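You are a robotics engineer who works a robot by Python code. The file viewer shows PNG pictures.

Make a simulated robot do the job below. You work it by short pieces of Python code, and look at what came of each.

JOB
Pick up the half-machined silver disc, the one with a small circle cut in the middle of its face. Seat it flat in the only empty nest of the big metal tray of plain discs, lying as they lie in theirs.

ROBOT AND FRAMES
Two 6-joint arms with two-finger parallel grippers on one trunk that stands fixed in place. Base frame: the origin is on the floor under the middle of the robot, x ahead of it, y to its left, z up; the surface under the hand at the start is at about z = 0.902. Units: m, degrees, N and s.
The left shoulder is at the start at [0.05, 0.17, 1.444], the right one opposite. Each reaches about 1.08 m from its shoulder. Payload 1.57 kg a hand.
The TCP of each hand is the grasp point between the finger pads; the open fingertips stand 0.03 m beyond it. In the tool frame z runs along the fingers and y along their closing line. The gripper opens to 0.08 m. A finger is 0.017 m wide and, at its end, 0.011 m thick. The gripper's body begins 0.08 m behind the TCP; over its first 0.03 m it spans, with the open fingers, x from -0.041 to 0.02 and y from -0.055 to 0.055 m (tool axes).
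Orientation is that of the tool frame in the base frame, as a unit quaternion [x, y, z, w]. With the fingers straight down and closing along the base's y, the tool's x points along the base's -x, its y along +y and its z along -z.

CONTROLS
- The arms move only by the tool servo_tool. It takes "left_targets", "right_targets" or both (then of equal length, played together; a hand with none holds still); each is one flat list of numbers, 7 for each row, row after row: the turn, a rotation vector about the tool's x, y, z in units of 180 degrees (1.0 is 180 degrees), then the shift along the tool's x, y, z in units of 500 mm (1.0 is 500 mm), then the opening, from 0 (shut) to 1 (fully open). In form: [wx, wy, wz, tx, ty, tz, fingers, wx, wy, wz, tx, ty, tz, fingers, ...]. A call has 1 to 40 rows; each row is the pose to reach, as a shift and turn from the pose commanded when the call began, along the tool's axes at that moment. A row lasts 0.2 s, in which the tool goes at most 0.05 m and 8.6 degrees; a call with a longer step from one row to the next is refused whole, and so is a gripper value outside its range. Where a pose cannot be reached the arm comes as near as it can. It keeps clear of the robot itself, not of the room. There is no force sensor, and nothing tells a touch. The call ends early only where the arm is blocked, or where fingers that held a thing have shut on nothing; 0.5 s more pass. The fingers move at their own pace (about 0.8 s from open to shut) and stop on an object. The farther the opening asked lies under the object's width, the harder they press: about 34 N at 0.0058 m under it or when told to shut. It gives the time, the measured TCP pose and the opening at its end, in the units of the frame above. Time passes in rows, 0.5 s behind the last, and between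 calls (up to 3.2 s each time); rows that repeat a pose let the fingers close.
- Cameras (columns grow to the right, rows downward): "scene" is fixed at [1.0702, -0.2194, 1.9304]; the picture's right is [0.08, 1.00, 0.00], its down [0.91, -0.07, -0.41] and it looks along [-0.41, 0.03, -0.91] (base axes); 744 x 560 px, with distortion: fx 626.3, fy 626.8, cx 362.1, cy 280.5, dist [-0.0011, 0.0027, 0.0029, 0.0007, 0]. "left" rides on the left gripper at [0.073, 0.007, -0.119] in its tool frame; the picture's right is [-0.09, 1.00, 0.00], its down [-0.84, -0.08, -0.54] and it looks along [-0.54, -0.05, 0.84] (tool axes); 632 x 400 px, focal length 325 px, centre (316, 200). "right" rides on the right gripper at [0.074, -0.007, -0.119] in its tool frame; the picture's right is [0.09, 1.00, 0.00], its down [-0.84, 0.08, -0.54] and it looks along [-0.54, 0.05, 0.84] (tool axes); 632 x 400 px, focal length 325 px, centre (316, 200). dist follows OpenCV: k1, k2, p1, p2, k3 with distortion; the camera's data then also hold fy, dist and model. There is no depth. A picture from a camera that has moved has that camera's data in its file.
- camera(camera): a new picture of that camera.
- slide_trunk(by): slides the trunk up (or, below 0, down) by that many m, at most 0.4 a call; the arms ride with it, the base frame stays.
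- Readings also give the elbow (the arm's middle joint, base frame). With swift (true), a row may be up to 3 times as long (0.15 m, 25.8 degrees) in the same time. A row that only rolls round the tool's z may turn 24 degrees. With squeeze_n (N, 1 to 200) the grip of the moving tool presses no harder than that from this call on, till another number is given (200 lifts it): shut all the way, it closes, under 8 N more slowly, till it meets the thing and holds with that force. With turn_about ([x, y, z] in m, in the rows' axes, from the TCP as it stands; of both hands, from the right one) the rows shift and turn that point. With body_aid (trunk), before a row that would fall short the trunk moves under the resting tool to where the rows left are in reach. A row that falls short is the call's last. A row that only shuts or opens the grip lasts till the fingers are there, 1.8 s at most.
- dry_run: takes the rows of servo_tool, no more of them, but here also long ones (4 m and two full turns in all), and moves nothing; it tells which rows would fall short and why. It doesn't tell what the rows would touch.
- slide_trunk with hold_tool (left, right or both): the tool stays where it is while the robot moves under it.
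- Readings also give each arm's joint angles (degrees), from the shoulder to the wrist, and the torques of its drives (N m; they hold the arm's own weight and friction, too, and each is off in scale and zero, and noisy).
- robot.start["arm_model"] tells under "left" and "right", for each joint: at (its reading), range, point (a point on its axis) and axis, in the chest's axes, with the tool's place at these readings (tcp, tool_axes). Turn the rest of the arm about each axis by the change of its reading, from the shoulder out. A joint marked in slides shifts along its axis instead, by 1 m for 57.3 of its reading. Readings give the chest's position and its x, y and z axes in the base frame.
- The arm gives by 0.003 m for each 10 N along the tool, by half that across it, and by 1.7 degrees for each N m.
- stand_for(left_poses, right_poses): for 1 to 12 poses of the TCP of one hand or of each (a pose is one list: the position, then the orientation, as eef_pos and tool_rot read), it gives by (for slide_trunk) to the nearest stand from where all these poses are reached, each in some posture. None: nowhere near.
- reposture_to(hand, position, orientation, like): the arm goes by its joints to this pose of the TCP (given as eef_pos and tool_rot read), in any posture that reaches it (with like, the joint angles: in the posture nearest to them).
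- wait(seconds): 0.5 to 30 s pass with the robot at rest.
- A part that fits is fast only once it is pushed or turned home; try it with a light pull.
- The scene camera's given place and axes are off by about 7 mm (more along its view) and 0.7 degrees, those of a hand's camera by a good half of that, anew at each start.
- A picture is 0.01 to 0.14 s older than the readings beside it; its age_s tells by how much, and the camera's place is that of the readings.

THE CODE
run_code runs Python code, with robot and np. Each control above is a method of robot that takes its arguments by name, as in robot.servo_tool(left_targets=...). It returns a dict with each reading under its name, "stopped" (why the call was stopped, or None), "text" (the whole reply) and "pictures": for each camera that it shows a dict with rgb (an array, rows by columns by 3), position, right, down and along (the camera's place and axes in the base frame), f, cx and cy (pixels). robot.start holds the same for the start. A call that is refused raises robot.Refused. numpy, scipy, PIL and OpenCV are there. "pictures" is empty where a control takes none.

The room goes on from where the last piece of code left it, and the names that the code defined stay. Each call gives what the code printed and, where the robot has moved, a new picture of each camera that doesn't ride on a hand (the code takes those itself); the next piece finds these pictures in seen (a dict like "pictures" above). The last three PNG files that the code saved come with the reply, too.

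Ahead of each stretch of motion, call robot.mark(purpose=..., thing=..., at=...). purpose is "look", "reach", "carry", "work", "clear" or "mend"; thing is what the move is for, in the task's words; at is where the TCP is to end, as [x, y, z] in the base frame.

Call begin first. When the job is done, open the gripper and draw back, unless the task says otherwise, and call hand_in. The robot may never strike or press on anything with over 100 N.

Request:
begin()

```text
The code runs in /workdir/runs/start0.
clock: 0.0
left_eef_pos: [0.7942, 0.1703, 1.2223]
left_tool_rot: [-0.001, 1.0, 0.0, -0.001]
left_width: 0.08
left_joint angles: [0.0, 0.0, 10.4, 9.2, 0.0, -89.9, 0.1]
left_joint torques: [-0.11, 0.07, 0.37, 0.1, 0.0, 0.0, -0.01]
left_elbow: [0.6913, 0.1704, 1.4411]
right_eef_pos: [0.4732, -0.58, 1.2218]
right_tool_rot: [0.0, 1.0, 0.0, -0.001]
right_width: 0.0795
right_joint angles: [44.1, 0.0, 5.4, 5.4, 0.0, -90.0, -44.1]
right_joint torques: [-0.09, 0.08, -0.14, -0.24, -0.02, -0.01, 0.01]
right_elbow: [0.3998, -0.5101, 1.4421]
trunk travel left (down, up): [-0.949, 0.021]
chest position: [0.0028, -0.0017, 1.4428]
chest axes: [[1.0, 0.0, -0.0013], [0.0, 1.0, 0.0006], [0.0013, -0.0006, 1.0]]
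at 0 s; pictures: scene
```

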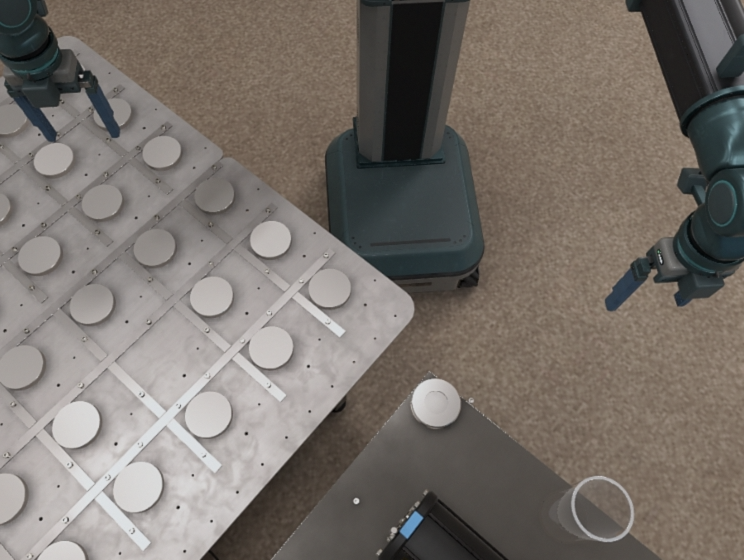

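```python
import numpy as np, cv2
from PIL import Image
s=robot.start
for k,v in s.items():
    if k not in('pictures','text'): print(k,v)
for k,p in s['pictures'].items():
    print(k,{a:b for a,b in p.items() if a!='rgb'})
im=s['pictures']['scene']['rgb']
Image.fromarray(im).resize((1488,1120),Image.LANCZOS).save('scene2.png')
r=robot.camera(camera='left'); pl=r['pictures']['left']; Image.fromarray(pl['rgb']).resize((1264,800),Image.LANCZOS).save('left.png')
print({a:b for a,b in pl.items() if a!='rgb'})
r=robot.camera(camera='right'); pr=r['pictures']['right']; Image.fromarray(pr['rgb']).resize((1264,800),Image.LANCZOS).save('right.png')
print({a:b for a,b in pr.items() if a!='rgb'})
```

```text
stopped None
clock 0.0
left_eef_pos [0.7942, 0.1703, 1.2223]
left_tool_rot [-0.001, 1.0, 0.0, -0.001]
left_width 0.08
left_joint angles [0.0, 0.0, 10.4, 9.2, 0.0, -89.9, 0.1]
left_joint torques [-0.11, 0.07, 0.37, 0.1, 0.0, 0.0, -0.01]
left_elbow [0.6913, 0.1704, 1.4411]
right_eef_pos [0.4732, -0.58, 1.2218]
right_tool_rot [0.0, 1.0, 0.0, -0.001]
right_width 0.0795
right_joint angles [44.1, 0.0, 5.4, 5.4, 0.0, -90.0, -44.1]
right_joint torques [-0.09, 0.08, -0.14, -0.24, -0.02, -0.01, 0.01]
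right_elbow [0.3998, -0.5101, 1.4421]
trunk travel left (down, up) [-0.949, 0.021]
chest position [0.0028, -0.0017, 1.4428]
chest axes [[1.0, 0.0, -0.0013], [0.0, 1.0, 0.0006], [0.0013, -0.0006, 1.0]]
arm_model {'left': {'at': [0.0, 0.0, 10.37, 9.19, -0.03, -89.91, 0.1], 'range': [[-107.0, 107.0], [0.0, 0.0], [0.0, 14.0], [0.0, 14.0], [-164.0, 164.0], [-115.0, 115.0], [-172.0, 172.0]], 'point': [[0.0482, 0.1708, -0.1093], [0.0481, 0.1709, 0.0007], [0.5091, 0.1709, 0.0013], [0.6895, 0.1709, 0.0015], [0.6895, 0.1709, 0.0015], [0.7895, 0.1709, 0.0017], [0.7897, 0.1709, -0.0633]], 'axis': [[-0.0013, 0.0006, 1.0], [0.0, 0.0, 0.0], [1.0, 0.0, 0.0014], [1.0, 0.0, 0.0014], [-1.0, 0.0, -0.0014], [-0.0001, -1.0, 0.0001], [-0.0029, 0.0001, 1.0]], 'slides': [False, False, True, True, False, False, False], 'tcp': [0.7902, 0.1708, -0.2183], 'tool_axes': [[-1.0, -0.0017, -0.0029], [-0.0016, 1.0, -0.0001], [0.0029, -0.0001, -1.0]]}, 'right': {'at': [44.07, 0.01, 5.4, 5.4, 0.01, -89.99, -44.08], 'range': [[-107.0, 107.0], [0.0, 0.0], [0.0, 14.0], [0.0, 14.0], [-164.0, 164.0], [-115.0, 115.0], [-172.0, 172.0]], 'point': [[0.0482, -0.1692, -0.1091], [0.0481, -0.1691, 0.0009], [0.3169, -0.4294, 0.0014], [0.399, -0.5089, 0.0016], [0.399, -0.5089, 0.0016], [0.4709, -0.5785, 0.0017], [0.471, -0.5785, -0.0633]], 'axis': [[0.0013, -0.0006, -1.0], [0.0, 0.0, 0.0], [0.7184, -0.6956, 0.0014], [0.7184, -0.6956, 0.0014], [0.7184, -0.6956, 0.0014], [-0.6956, -0.7184, -0.0006], [0.0016, -0.0007, -1.0]], 'slides': [False, False, True, True, False, False, False], 'tcp': [0.4712, -0.5786, -0.2183], 'tool_axes': [[-1.0, -0.0001, -0.0016], [-0.0001, 1.0, -0.0007], [0.0016, -0.0007, -1.0]]}}
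scene {'position': array([ 1.0702, -0.2194,  1.9304]), 'right': array([0.0765, 0.9971, 0.    ]), 'down': array([ 0.9099, -0.0698, -0.409 ]), 'along': array([-0.4078,  0.0313, -0.9125]), 'f': 626.3, 'cx': 362.1, 'cy': 280.5, 'fy': 626.8, 'dist': array([-0.0011,  0.0027,  0.0029,  0.0007,  0.    ]), 'model': 'radial', 'age_s': 0.08}
right {'position': array([ 0.4024, -0.5859,  1.3423]), 'right': array([-9.230e-02,  9.957e-01, -1.000e-04]), 'down': array([0.837 , 0.0776, 0.5417]), 'along': array([ 0.5395,  0.0499, -0.8405]), 'f': 324.9, 'cx': 316.0, 'cy': 200.0, 'age_s': 0.108}
left {'position': array([0.7192, 0.1743, 1.3417]), 'right': array([8.90e-02, 9.96e-01, 4.00e-04]), 'down': array([ 0.8372, -0.0749,  0.5417]), 'along': array([ 0.5396, -0.0478, -0.8406]), 'f': 324.9, 'cx': 316.0, 'cy': 200.0, 'age_s': 0.092}
{'position': array([0.7192, 0.1743, 1.3417]), 'right': array([8.90e-02, 9.96e-01, 4.00e-04]), 'down': array([ 0.8372, -0.0749,  0.5417]), 'along': array([ 0.5396, -0.0478, -0.8406]), 'f': 324.9, 'cx': 316.0, 'cy': 200.0, 'age_s': 0.092}
{'position': array([ 0.4024, -0.5859,  1.3423]), 'right': array([-9.230e-02,  9.957e-01, -1.000e-04]), 'down': array([0.837 , 0.0776, 0.5417]), 'along': array([ 0.5395,  0.0499, -0.8405]), 'f': 324.9, 'cx': 316.0, 'cy': 200.0, 'age_s': 0.108}
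at 0 s; pictures: scene2.png, left.png, right.png
```

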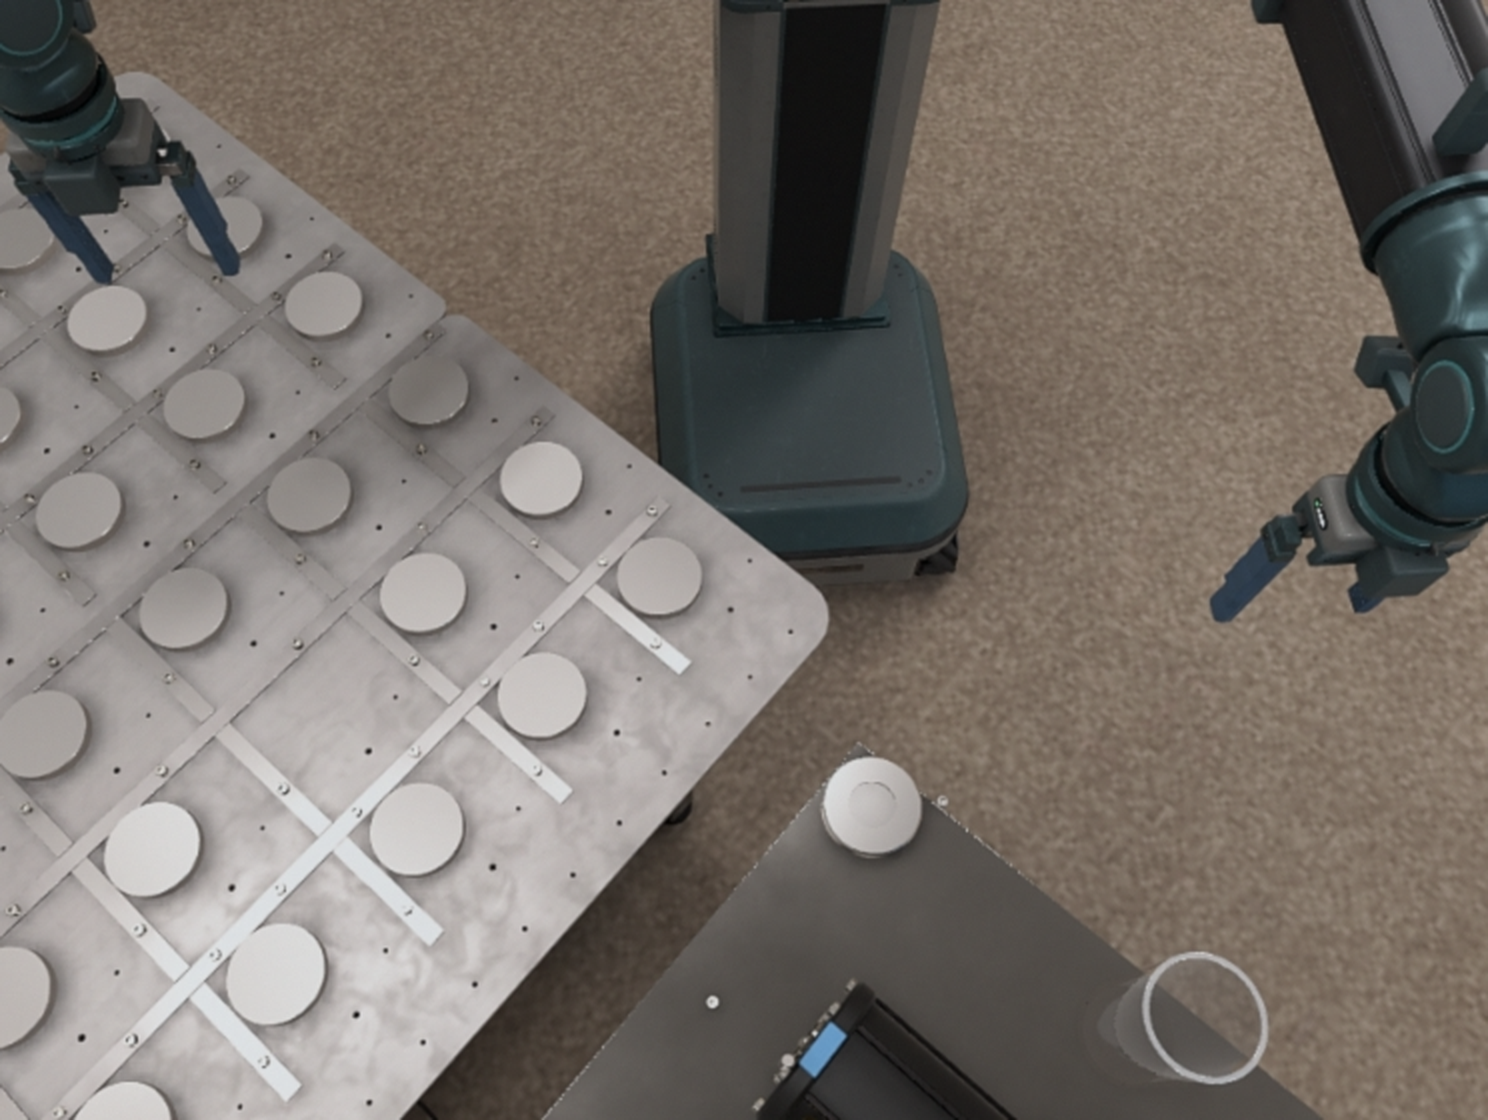

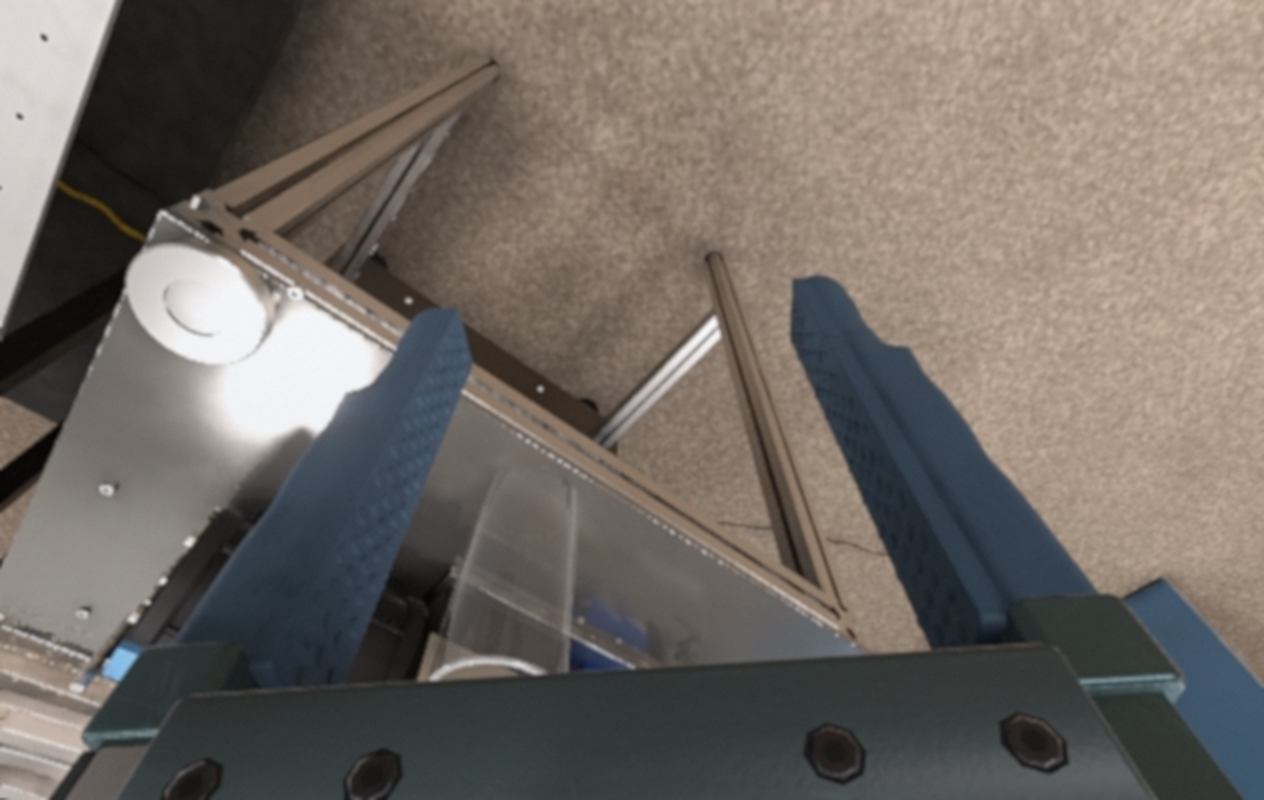

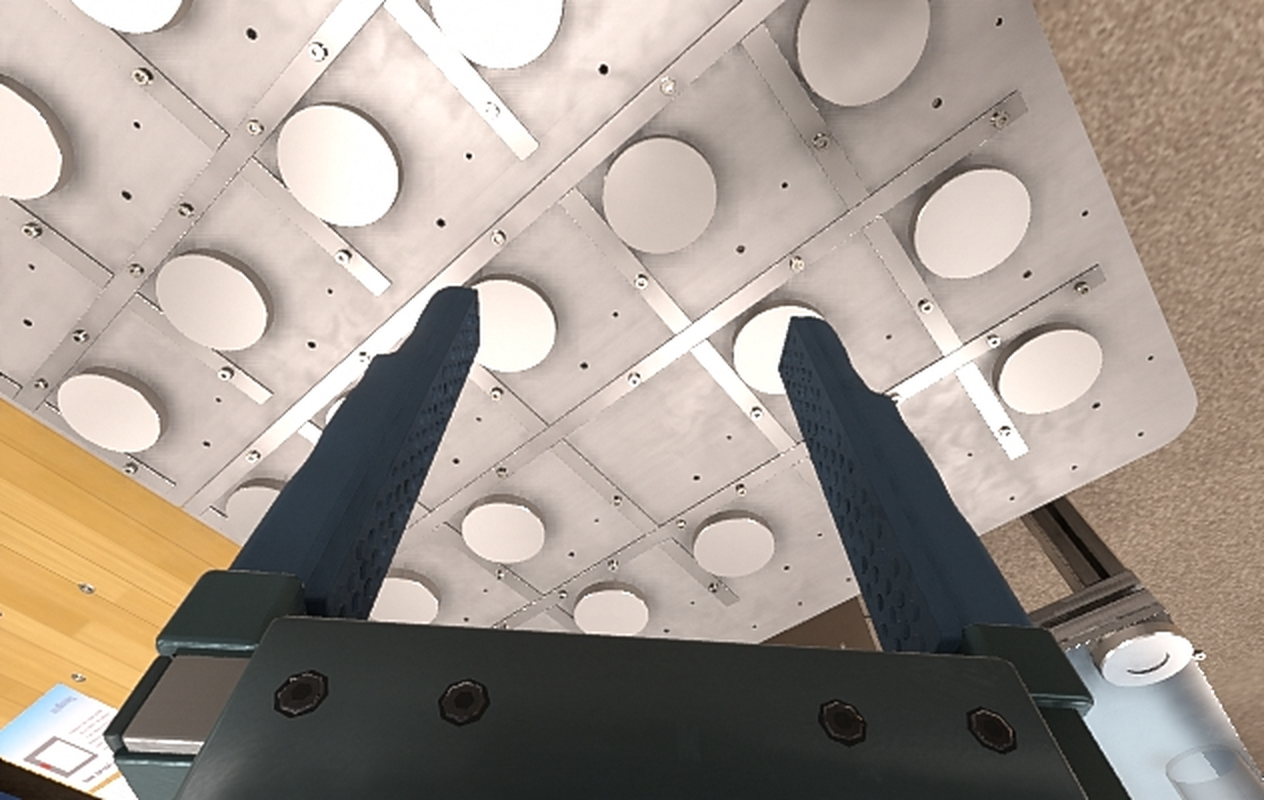

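```python
ps=s['pictures']['scene']
def crop(p,x0,y0,x1,y1,k,name):
    a=Image.fromarray(p['rgb'][y0:y1,x0:x1]).resize(((x1-x0)*k,(y1-y0)*k),Image.BICUBIC); a.save(name); return a
crop(ps,390,360,490,450,10,'a.png')
crop(pl,45,90,165,200,9,'b.png')
crop(pr,520,290,620,360,10,'c.png')
```

```text
at 0 s; pictures: a.png, b.png, c.png
```

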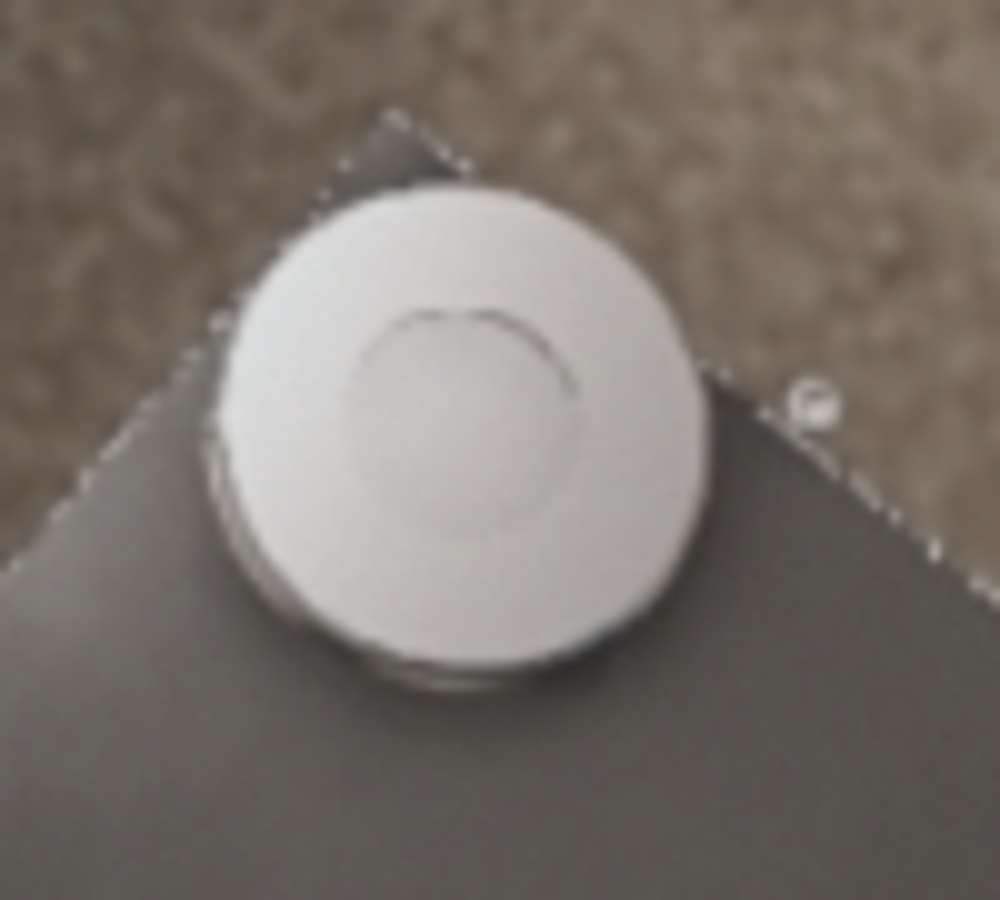

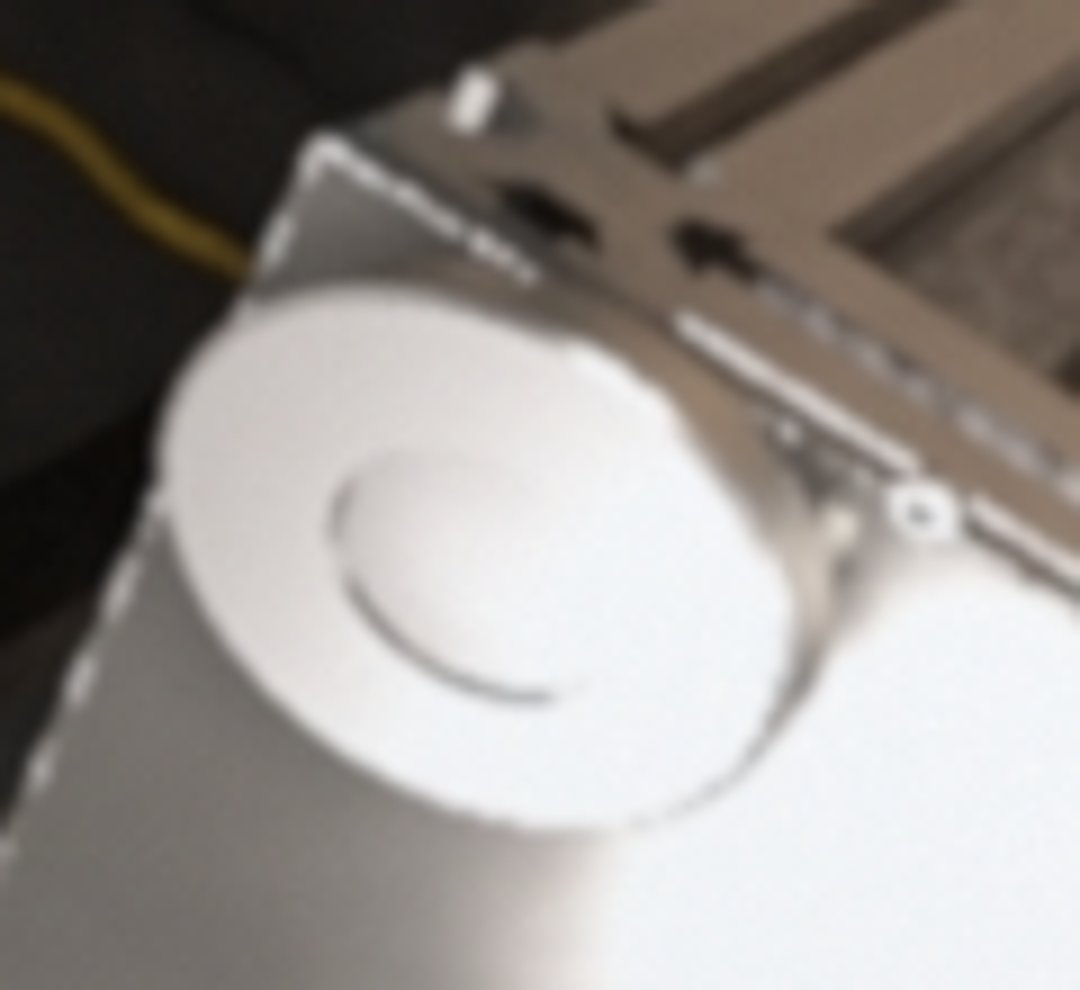

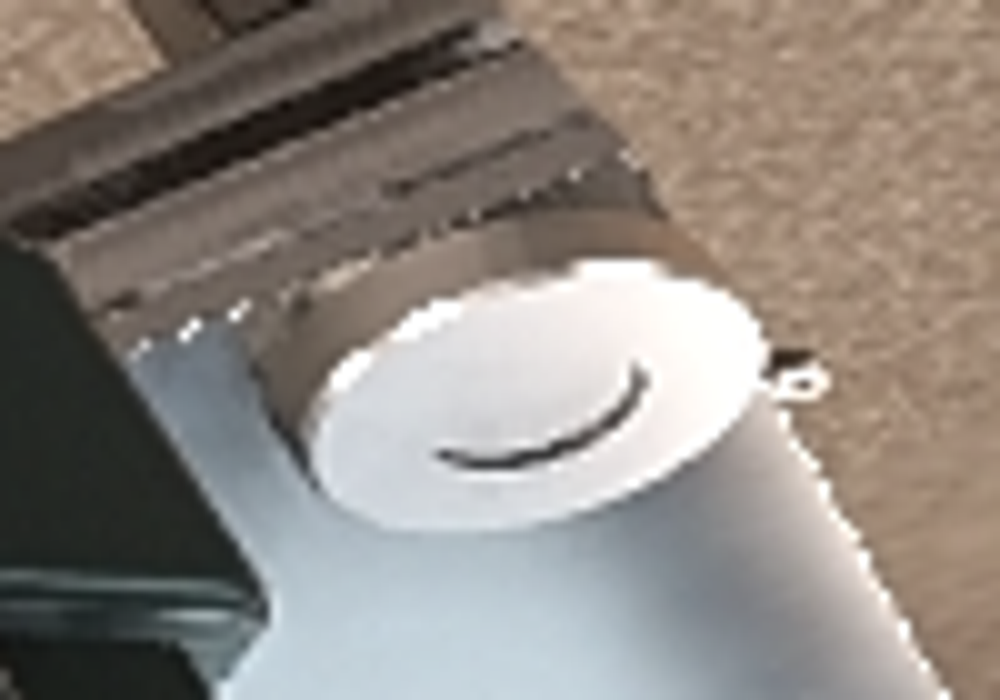

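```python
from scipy.optimize import least_squares
from scipy.spatial.transform import Rotation as R
def ray(p,u,v):
    fy=p.get('fy',p['f'])
    if 'dist' in p:
        K=np.array([[p['f'],0,p['cx']],[0,fy,p['cy']],[0,0,1.]])
        x,y=cv2.undistortPoints(np.array([[[u,v]]],float),K,np.array(p['dist'],float))[0,0]
    else: x,y=(u-p['cx'])/p['f'],(v-p['cy'])/fy
    d=np.array(p['right'])*x+np.array(p['down'])*y+np.array(p['along'])
    return np.array(p['position']),d/np.linalg.norm(d)
def proj(p,P):
    P=np.atleast_2d(P)-np.array(p['position'])
    c=np.stack([P@np.array(p['right']),P@np.array(p['down']),P@np.array(p['along'])],1)
    x,y=c[:,0]/c[:,2],c[:,1]/c[:,2]
    if 'dist' in p:
        k1,k2,p1,p2,k3=p['dist']; r2=x*x+y*y; q=1+k1*r2+k2*r2**2+k3*r2**3
        x,y=x*q+2*p1*x*y+p2*(r2+2*x*x), y*q+p1*(r2+2*y*y)+2*p2*x*y
    return np.stack([p['f']*x+p['cx'],p.get('fy',p['f'])*y+p['cy']],1)
def onz(p,u,v,z):
    o,d=ray(p,u,v); return o+d*(z-o[2])/d[2]
def tri(obs):
    A=np.zeros((3,3));b=np.zeros(3)
    for p,u,v in obs:
        o,d=ray(p,u,v);M=np.eye(3)-np.outer(d,d);A+=M;b+=M@o
    X=np.linalg.solve(A,b)
    return X,[np.round(proj(p,X)[0]-[u,v],1) for p,u,v in obs]
np.set_printoptions(precision=4,suppress=True)
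def cp(x0,y0,k,pts): return [(x0+u/k-0.5,y0+v/k-0.5) for u,v in pts]
cs=cp(390,360,10,[(463,425),(393,112),(815,405)])
cl=cp(45,90,9,[(475,560),(318,140),(922,512)])
cr=cp(520,290,10,[(540,400),(628,155),(800,382)])
for a,b,c in zip(cs,cl,cr):
    print(tri([(ps,*a),(pl,*b),(pr,*c)]), tri([(pl,*b),(pr,*c)])[0],tri([(ps,*a),(pl,*b)])[0])
# tray discs
for a,b in [((659,576),(1050,371)),((541,479),(972,223)),((428,389),(863,37)),((309,493),(659,195)),((204,402),(338,165)),((78,510),(213,301)),((417,828),(734,547)),((152,849),(503,532)),((276,973),(611,612)),
 ((652,510),(1082,288)),((538,421),(1000,118)),((423,526),(796,264)),((298,644),(634,379)),((414,660),(756,413)),((368,750),(668,478)),((395,697),(645,437)),((731,609),(1096,405)),((379,527),(740,249))]:
    print(a,tri([(ps,a[0]/2-.5,a[1]/2-.5),(pr,b[0]/2-.5,b[1]/2-.5)]))
crop(ps,40,240,300,480,5,'a.png')
crop(pr,200,130,440,320,5,'b.png')
```

```text
(array([ 0.8563, -0.0933,  0.9892]), [array([-1.5, -1.5]), array([2.9, 0.7]), array([-0.1,  0.7])]) [ 0.8542 -0.0952  0.9901] [ 0.8567 -0.0931  0.9909]
(array([ 0.8048, -0.0967,  0.9779]), [array([-1.5, -0.9]), array([2.5, 1.4]), array([0.6, 0.2])]) [ 0.8034 -0.0987  0.9784] [ 0.8047 -0.0959  0.9796]
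(array([ 0.8571, -0.0382,  0.9813]), [array([-1.3, -0.5]), array([1.8, 0.1]), array([0.4, 0.6])]) [ 0.8562 -0.0398  0.9814] [ 0.8572 -0.0377  0.9837]
(659, 576) (array([ 0.6231, -0.2439,  0.91  ]), [array([ 0.1, -0.1]), array([-0.2,  0.1])])
(541, 479) (array([ 0.5173, -0.3467,  0.91  ]), [array([ 0.2, -0.2]), array([-0.4,  0.2])])
(428, 389) (array([ 0.4163, -0.4519,  0.916 ]), [array([-0.1,  0.1]), array([ 0.3, -0.2])])
(309, 493) (array([ 0.5171, -0.5583,  0.913 ]), [array([ 0., -0.]), array([-0.1,  0.1])])
(204, 402) (array([ 0.479 , -0.6626,  1.0336]), [array([-30.7,  -3.5]), array([56.2, -1.3])])
(78, 510) (array([ 0.561 , -0.753 ,  1.0184]), [array([-25.4,  -5.9]), array([41.7, -1.7])])
(417, 828) (array([ 0.8312, -0.4526,  0.9103]), [array([ 0.1, -0.1]), array([-0.2,  0.1])])
(152, 849) (array([ 0.8316, -0.6655,  0.9108]), [array([ 0.5, -0.1]), array([-0.4,  0.2])])
(276, 973) (array([ 0.9352, -0.5595,  0.9079]), [array([ 0.5, -0.2]), array([-0.4,  0.2])])
(652, 510) (array([ 0.5561, -0.2474,  0.9063]), [array([-0.2,  0.2]), array([ 0.5, -0.2])])
(538, 421) (array([ 0.4522, -0.35  ,  0.9038]), [array([-0.1,  0.1]), array([ 0.3, -0.1])])
(423, 526) (array([ 0.5567, -0.4559,  0.9073]), [array([-0.5,  0.3]), array([ 0.7, -0.3])])
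(298, 644) (array([ 0.6617, -0.5611,  0.9065]), [array([-0., -0.]), array([-0.,  0.])])
(414, 660) (array([ 0.6844, -0.46  ,  0.9065]), [array([-0.,  0.]), array([0., 0.])])
(368, 750) (array([ 0.7617, -0.5106,  0.8955]), [array([-6.7,  2.5]), array([ 6.2, -1.9])])
(395, 697) (array([ 0.7181, -0.5135,  0.8857]), [array([-19.3,   6.2]), array([19. , -4.9])])
(731, 609) (array([ 0.6557, -0.1829,  0.8989]), [array([-0.2,  0.3]), array([ 0.5, -0.1])])
(379, 527) (array([ 0.5517, -0.4965,  0.9023]), [array([-0.2,  0.1]), array([ 0.3, -0.1])])
at 0 s; pictures: a.png, b.png
```

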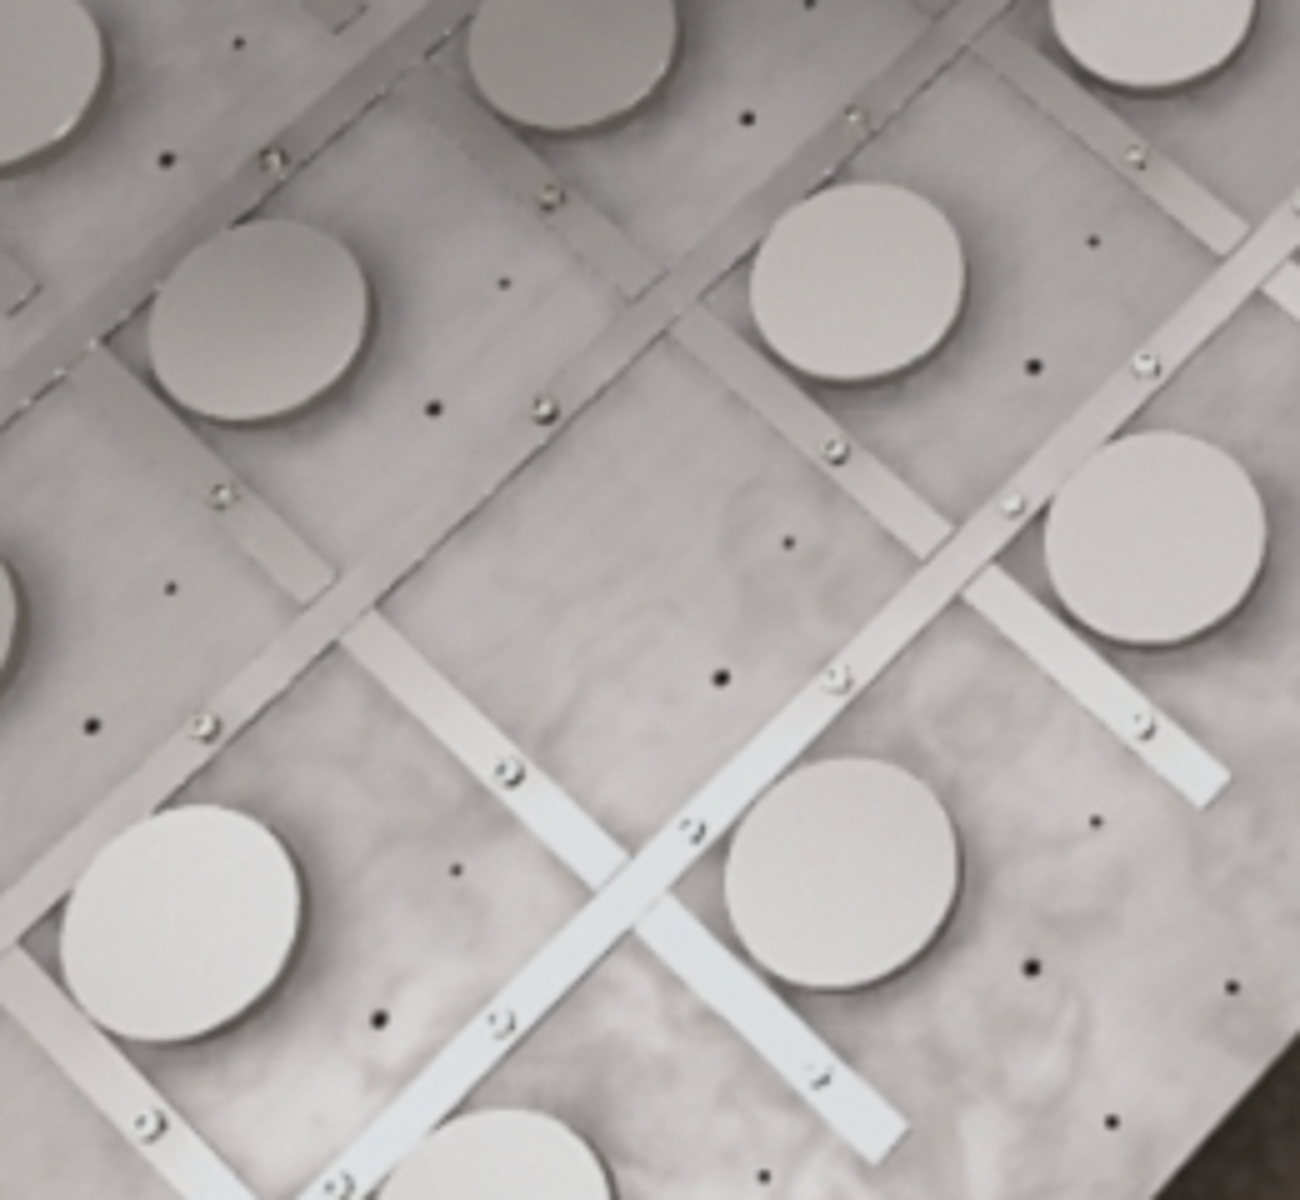

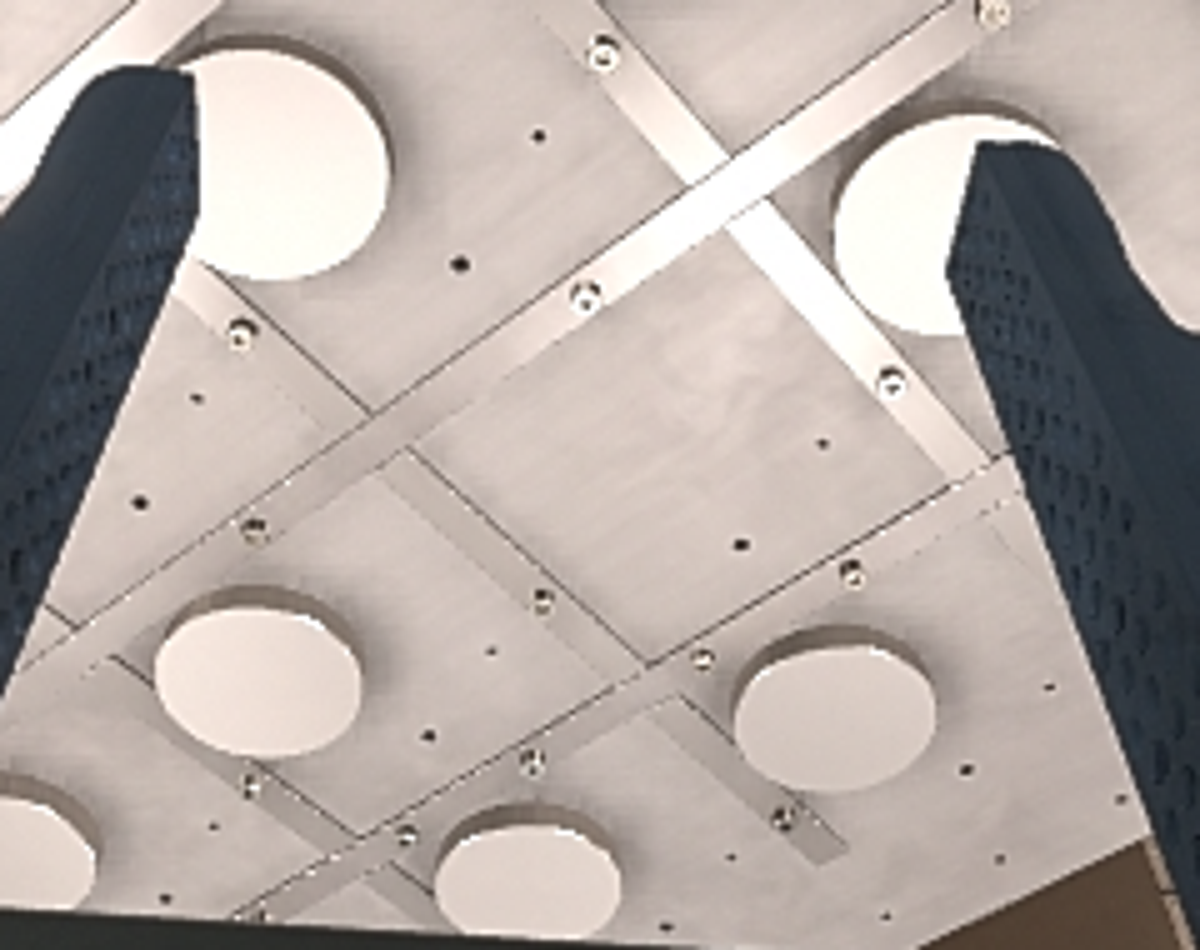

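```python
def rows_to(p0,R0,poses):
    out=[]
    for p,Rr,g in poses:
        w=(R0.inv()*Rr).as_rotvec()/np.pi; t=R0.inv().apply(np.array(p)-p0)/0.5
        out+= [*map(float,w),*map(float,t),float(g)]
    return out
p0=np.array(s['right_eef_pos']);R0=R.from_quat(s['right_tool_rot'])
Rdown=R.from_quat([0,1,0,0]); Rg=R.from_euler('z',90,degrees=True)*Rdown
print(Rg.as_matrix(),Rg.as_quat())
for z in (1.222,1.20,1.17,1.08):
    r=robot.dry_run(right_targets=rows_to(p0,R0,[([0.855,-0.095,z],Rg,1)])); print(z,r['text'])
try:
    r=robot.dry_run(right_targets=rows_to(p0,R0,[([0.855,-0.095,1.08],Rg,1)]),body_aid='trunk'); print(r['text'])
except Exception as e: print(e)
for P in ([0.855,-0.095,1.012],[0.727,-0.559,0.936]):
    print(robot.stand_for(right_poses=[P+list(map(float,Rg.as_quat()))])['text'])
print([a for a in dir(robot) if not a.startswith('_')])
```

```text
[[-0. -1.  0.]
 [-1.  0.  0.]
 [-0.  0. -1.]] [-0.7071  0.7071  0.      0.    ]
1.222 every row is in reach
1.2 right hand would fall short: row 1 (row 1: the arm can't take that pose from this posture; short by 0.524 m and 76.0 degrees; no clear posture reaches the last pose from here; with body_aid the robot looks for a place from which the rows are in reach)
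1.17 right hand would fall short: row 1 (row 1: the arm can't take that pose from this posture; short by 0.584 m and 85.0 degrees; the last pose is in reach with the trunk moved by -0.05 m; with body_aid the robot looks for a place from which the rows are in reach)
1.08 right hand would fall short: row 1 (row 1: the arm can't take that pose from this posture; short by 0.621 m and 88.0 degrees; no clear posture reaches the last pose from here; with body_aid the robot looks for a place from which the rows are in reach)
right hand would fall short: row 1 (row 1: the arm can't take that pose from this posture; short by 0.621 m and 88.0 degrees; no clear posture reaches the last pose from here; with body_aid the robot looks for a place from which the rows are in reach)
by: None
by: None
['Refused', 'start']
at 0 s; pictures: scene
```

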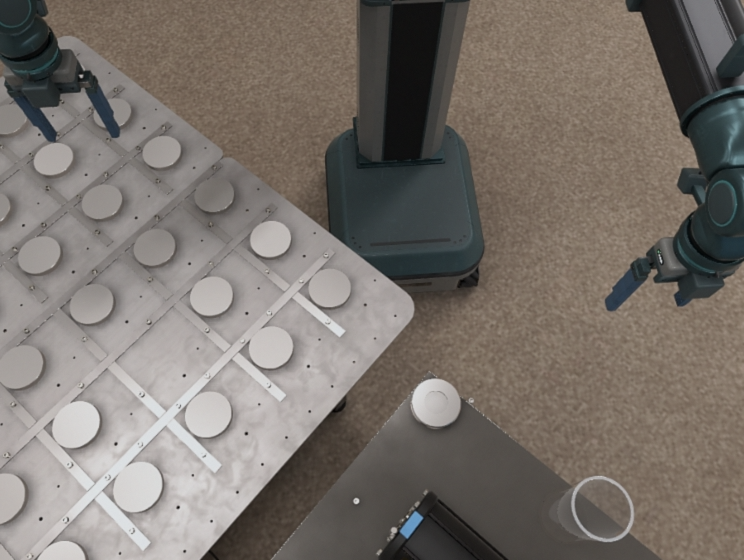

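```python
for dz in (0.01,0.003,-0.001,-0.003,-0.006,-0.01,-0.02):
    r=robot.dry_run(right_targets=rows_to(p0,R0,[(p0+[0.02,0,dz],R0,1)])); print(dz,r['text'])
from scipy.ndimage import map_coordinates, gaussian_filter
def avg(cam,n=6):
    L=[robot.camera(camera=cam)['pictures'][cam] for i in range(n)]
    p=dict(L[-1]); p['rgbf']=np.mean([q['rgb'].astype(float) for q in L],0); p['rgb']=np.clip(p['rgbf']+.5,0,255).astype(np.uint8); return p
ps=avg('scene');pl=avg('left');pr=avg('right')
def ortho(p,c,half,z,res=0.0004,ang=0):
    n=int(2*half/res); a=(np.arange(n)-n/2+.5)*res
    U,V=np.meshgrid(a,a); ca,sa=np.cos(np.radians(ang)),np.sin(np.radians(ang))
    X=c[0]+V*ca-U*sa; Y=c[1]+V*sa+U*ca
    uv=proj(p,np.stack([X.ravel(),Y.ravel(),np.full(X.size,z)],1)).astype(np.float32)
    return cv2.remap(p['rgb'],uv[:,0].reshape(n,n),uv[:,1].reshape(n,n),cv2.INTER_CUBIC)
Image.fromarray(ortho(ps,(0.70,-0.52),0.28,0.904,0.0005,-45)).save('a.png')
Image.fromarray(ortho(pr,(0.70,-0.52),0.28,0.904,0.0005,-45)).save('b.png')
crop(pr,120,30,400,200,5,'c.png')
print(robot.camera(camera='right')['text'])
```

```text
0.01 right hand would fall short: row 1 (row 1: the arm can't take that pose from this posture; short by 0.02 m and 0.0 degrees; no clear posture reaches the last pose from here; with body_aid the robot looks for a place from which the rows are in reach)
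0.003 right hand would fall short: row 1 (row 1: the arm can't take that pose from this posture; short by 0.011 m and 0.0 degrees; no clear posture reaches the last pose from here; with body_aid the robot looks for a place from which the rows are in reach)
-0.001 every row is in reach
-0.003 right hand would fall short: row 1 (row 1: the arm can't take that pose from this posture; short by 0.009 m and 0.0 degrees; no clear posture reaches the last pose from here; with body_aid the robot looks for a place from which the rows are in reach)
-0.006 right hand would fall short: row 1 (row 1: the arm can't take that pose from this posture; short by 0.016 m and 0.0 degrees; no clear posture reaches the last pose from here; with body_aid the robot looks for a place from which the rows are in reach)
-0.01 right hand would fall short: row 1 (row 1: the arm can't take that pose from this posture; short by 0.02 m and 0.0 degrees; no clear posture reaches the last pose from here; with body_aid the robot looks for a place from which the rows are in reach)
-0.02 right hand would fall short: row 1 (row 1: the arm can't take that pose from this posture; short by 0.027 m and 0.0 degrees; no clear posture reaches the last pose from here; with body_aid the robot looks for a place from which the rows are in reach)
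taken
at 0 s; pictures: scene, a.png, b.png, c.png
```

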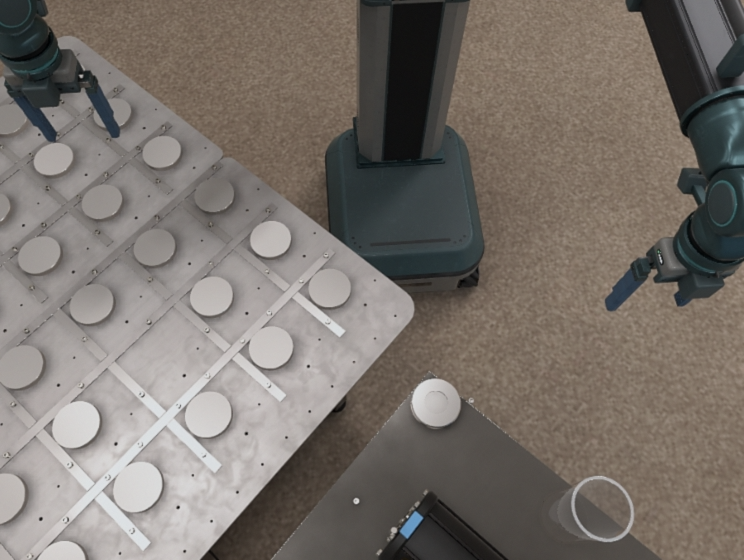

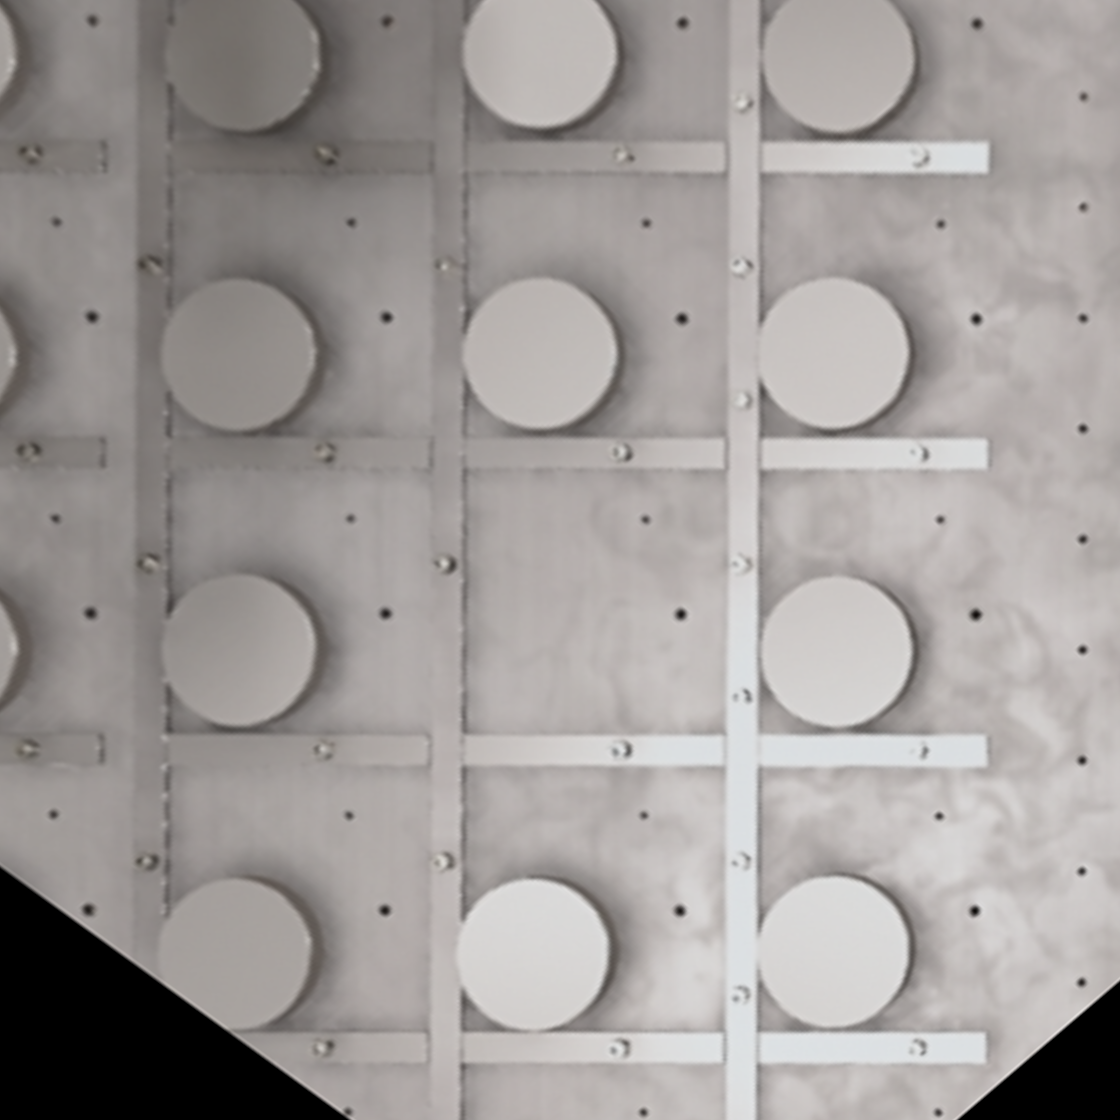

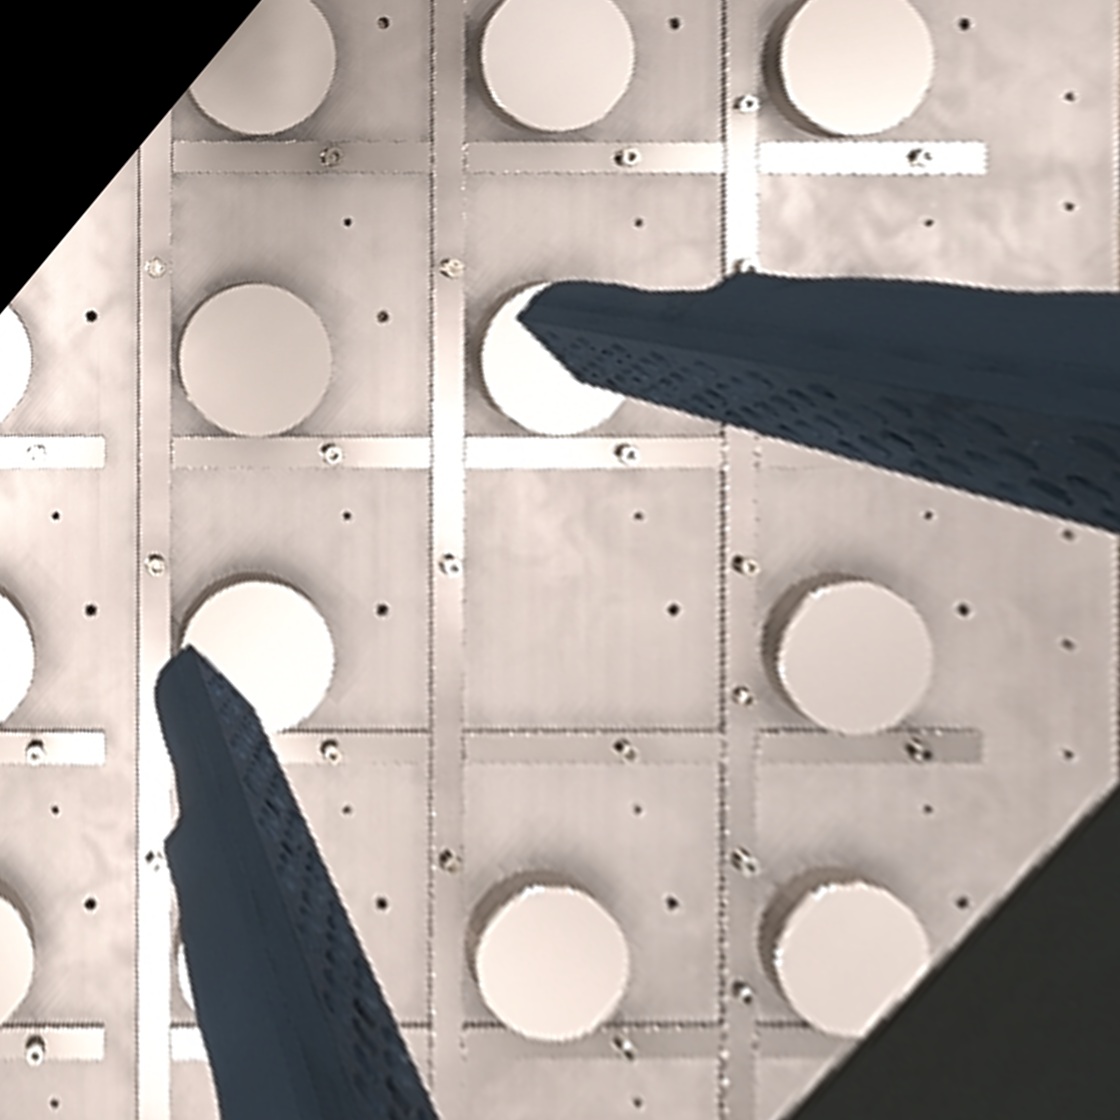

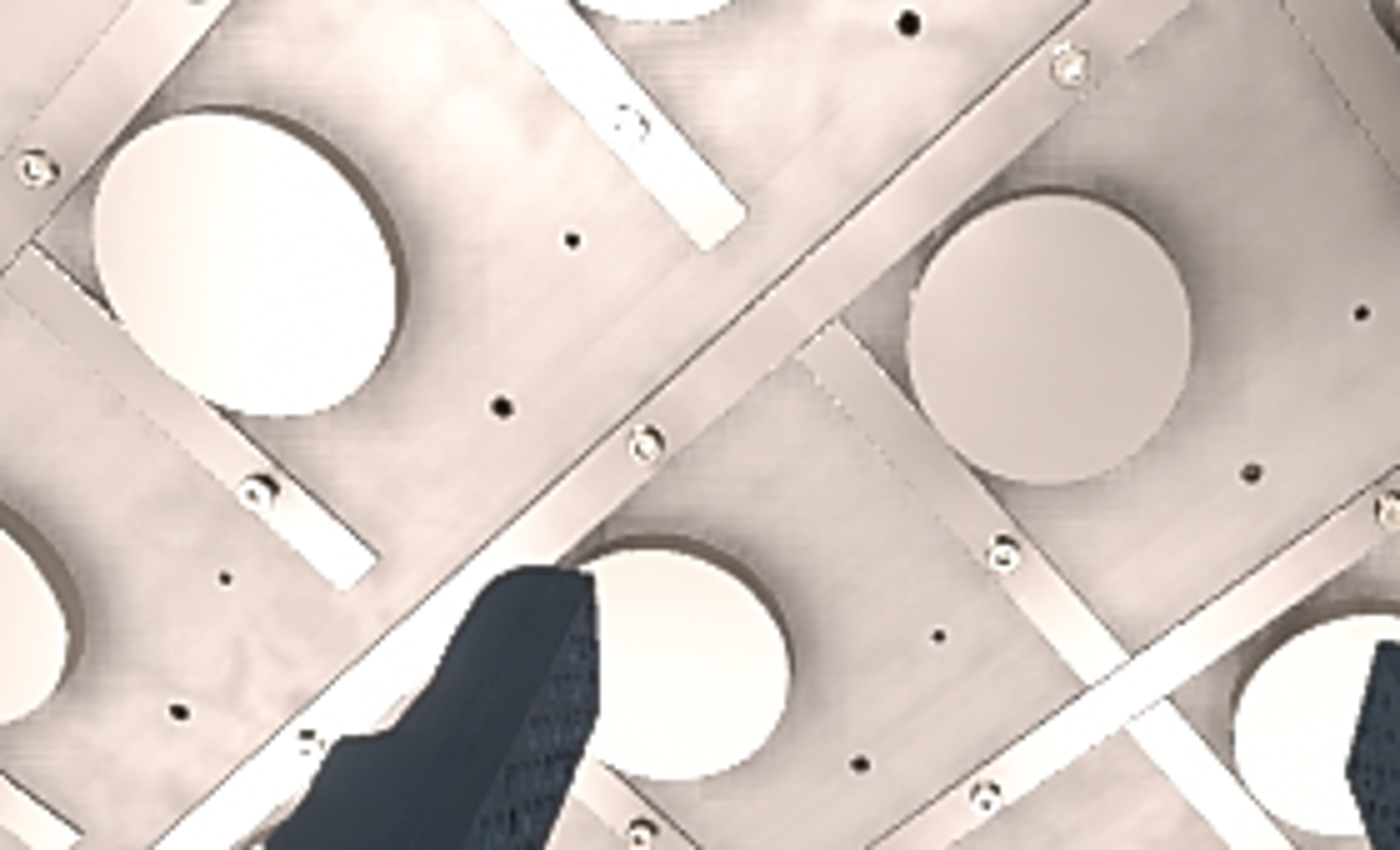

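```python
def path(p0,R0,p1,R1,g0,g1,n):
    rv=(R0.inv()*R1).as_rotvec(); L=[]
    for i in range(1,n+1):
        a=0.5-0.5*np.cos(np.pi*i/n)
        L.append((p0+(np.array(p1)-p0)*a,R0*R.from_rotvec(rv*a),g0+(g1-g0)*a))
    return rows_to(p0,R0,L)
rows=path(p0,R0,[0.855,-0.0945,p0[2]],Rg,1,1,21)
d=robot.dry_run(right_targets=rows); print(d['text'])
if 'every row' in d['text']:
    robot.mark(purpose='reach',thing='half-machined silver disc',at=[0.855,-0.0945,1.012])
    r1=robot.servo_tool(right_targets=rows); print(r1['text'])
    pr1=avg('right'); ps1=avg('scene')
    Image.fromarray(pr1['rgb']).resize((1264,800),Image.LANCZOS).save('a.png')
    print({a:b for a,b in pr1.items() if 'rgb' not in a})
```

```text
right hand would fall short: row 14, 15, 16, 17, 18, 19 (row 14: the arm can't take that pose from this posture; short by 0.02 m and 3.0 degrees; another posture of the arm reaches the last pose; with body_aid the robot looks for a place from which the rows are in reach)
at 0 s; pictures: scene
```

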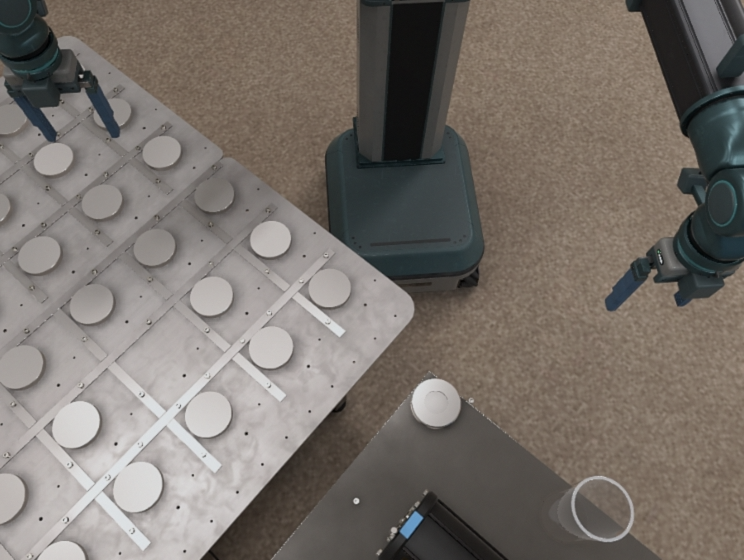

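```python
def flat(Rnow,dxy,yaw,g0,g1,n,dz=0):
    t=Rnow.inv().apply([dxy[0],dxy[1],0]); out=[]
    for i in range(1,n+1):
        a=0.5-0.5*np.cos(np.pi*i/n)
        out+=[0.,0.,float(-yaw/180*a),float(t[0]/.5*a),float(t[1]/.5*a),float(-dz/.5*a),float(g0+(g1-g0)*a)]
    return out
dxy=np.array([0.855,-0.0945])-p0[:2]
for dz in (-0.002,-0.001,-0.0005,0,0.0005,0.001,0.002):
    print(dz,robot.dry_run(right_targets=flat(R0,dxy,90,1,1,21,dz))['text'])
print(np.array(rows[-7:]))
```

```text
-0.002 every row is in reach
-0.001 right hand would fall short: row 16 (row 16: the arm can't take that pose from this posture; short by 0.012 m and 2.0 degrees; another posture of the arm reaches the last pose; with body_aid the robot looks for a place from which the rows are in reach)
-0.0005 right hand would fall short: row 16 (row 16: the arm can't take that pose from this posture; short by 0.024 m and 3.0 degrees; another posture of the arm reaches the last pose; with body_aid the robot looks for a place from which the rows are in reach)
0 right hand would fall short: row 14, 16, 17, 18 (row 14: the arm can't take that pose from this posture; short by 0.01 m and 2.0 degrees; another posture of the arm reaches the last pose; with body_aid the robot looks for a place from which the rows are in reach)
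0.0005 right hand would fall short: row 14, 15, 16, 17, 18, 19 (row 14: the arm can't take that pose from this posture; short by 0.02 m and 3.0 degrees; another posture of the arm reaches the last pose; with body_aid the robot looks for a place from which the rows are in reach)
0.001 right hand would fall short: row 14, 15, 16, 17, 18, 19, 21 (row 14: the arm can't take that pose from this posture; short by 0.03 m and 5.0 degrees; another posture of the arm reaches the last pose; with body_aid the robot looks for a place from which the rows are in reach)
0.002 right hand would fall short: row 14, 15, 16, 17, 18, 19, 20, 21 (row 14: the arm can't take that pose from this posture; short by 0.04 m and 6.0 degrees; no clear posture reaches the last pose from here; with body_aid the robot looks for a place from which the rows are in reach)
[ 0.0005 -0.0005 -0.5    -0.7636  0.971  -0.0015  1.    ]
at 0 s; pictures: scene
```

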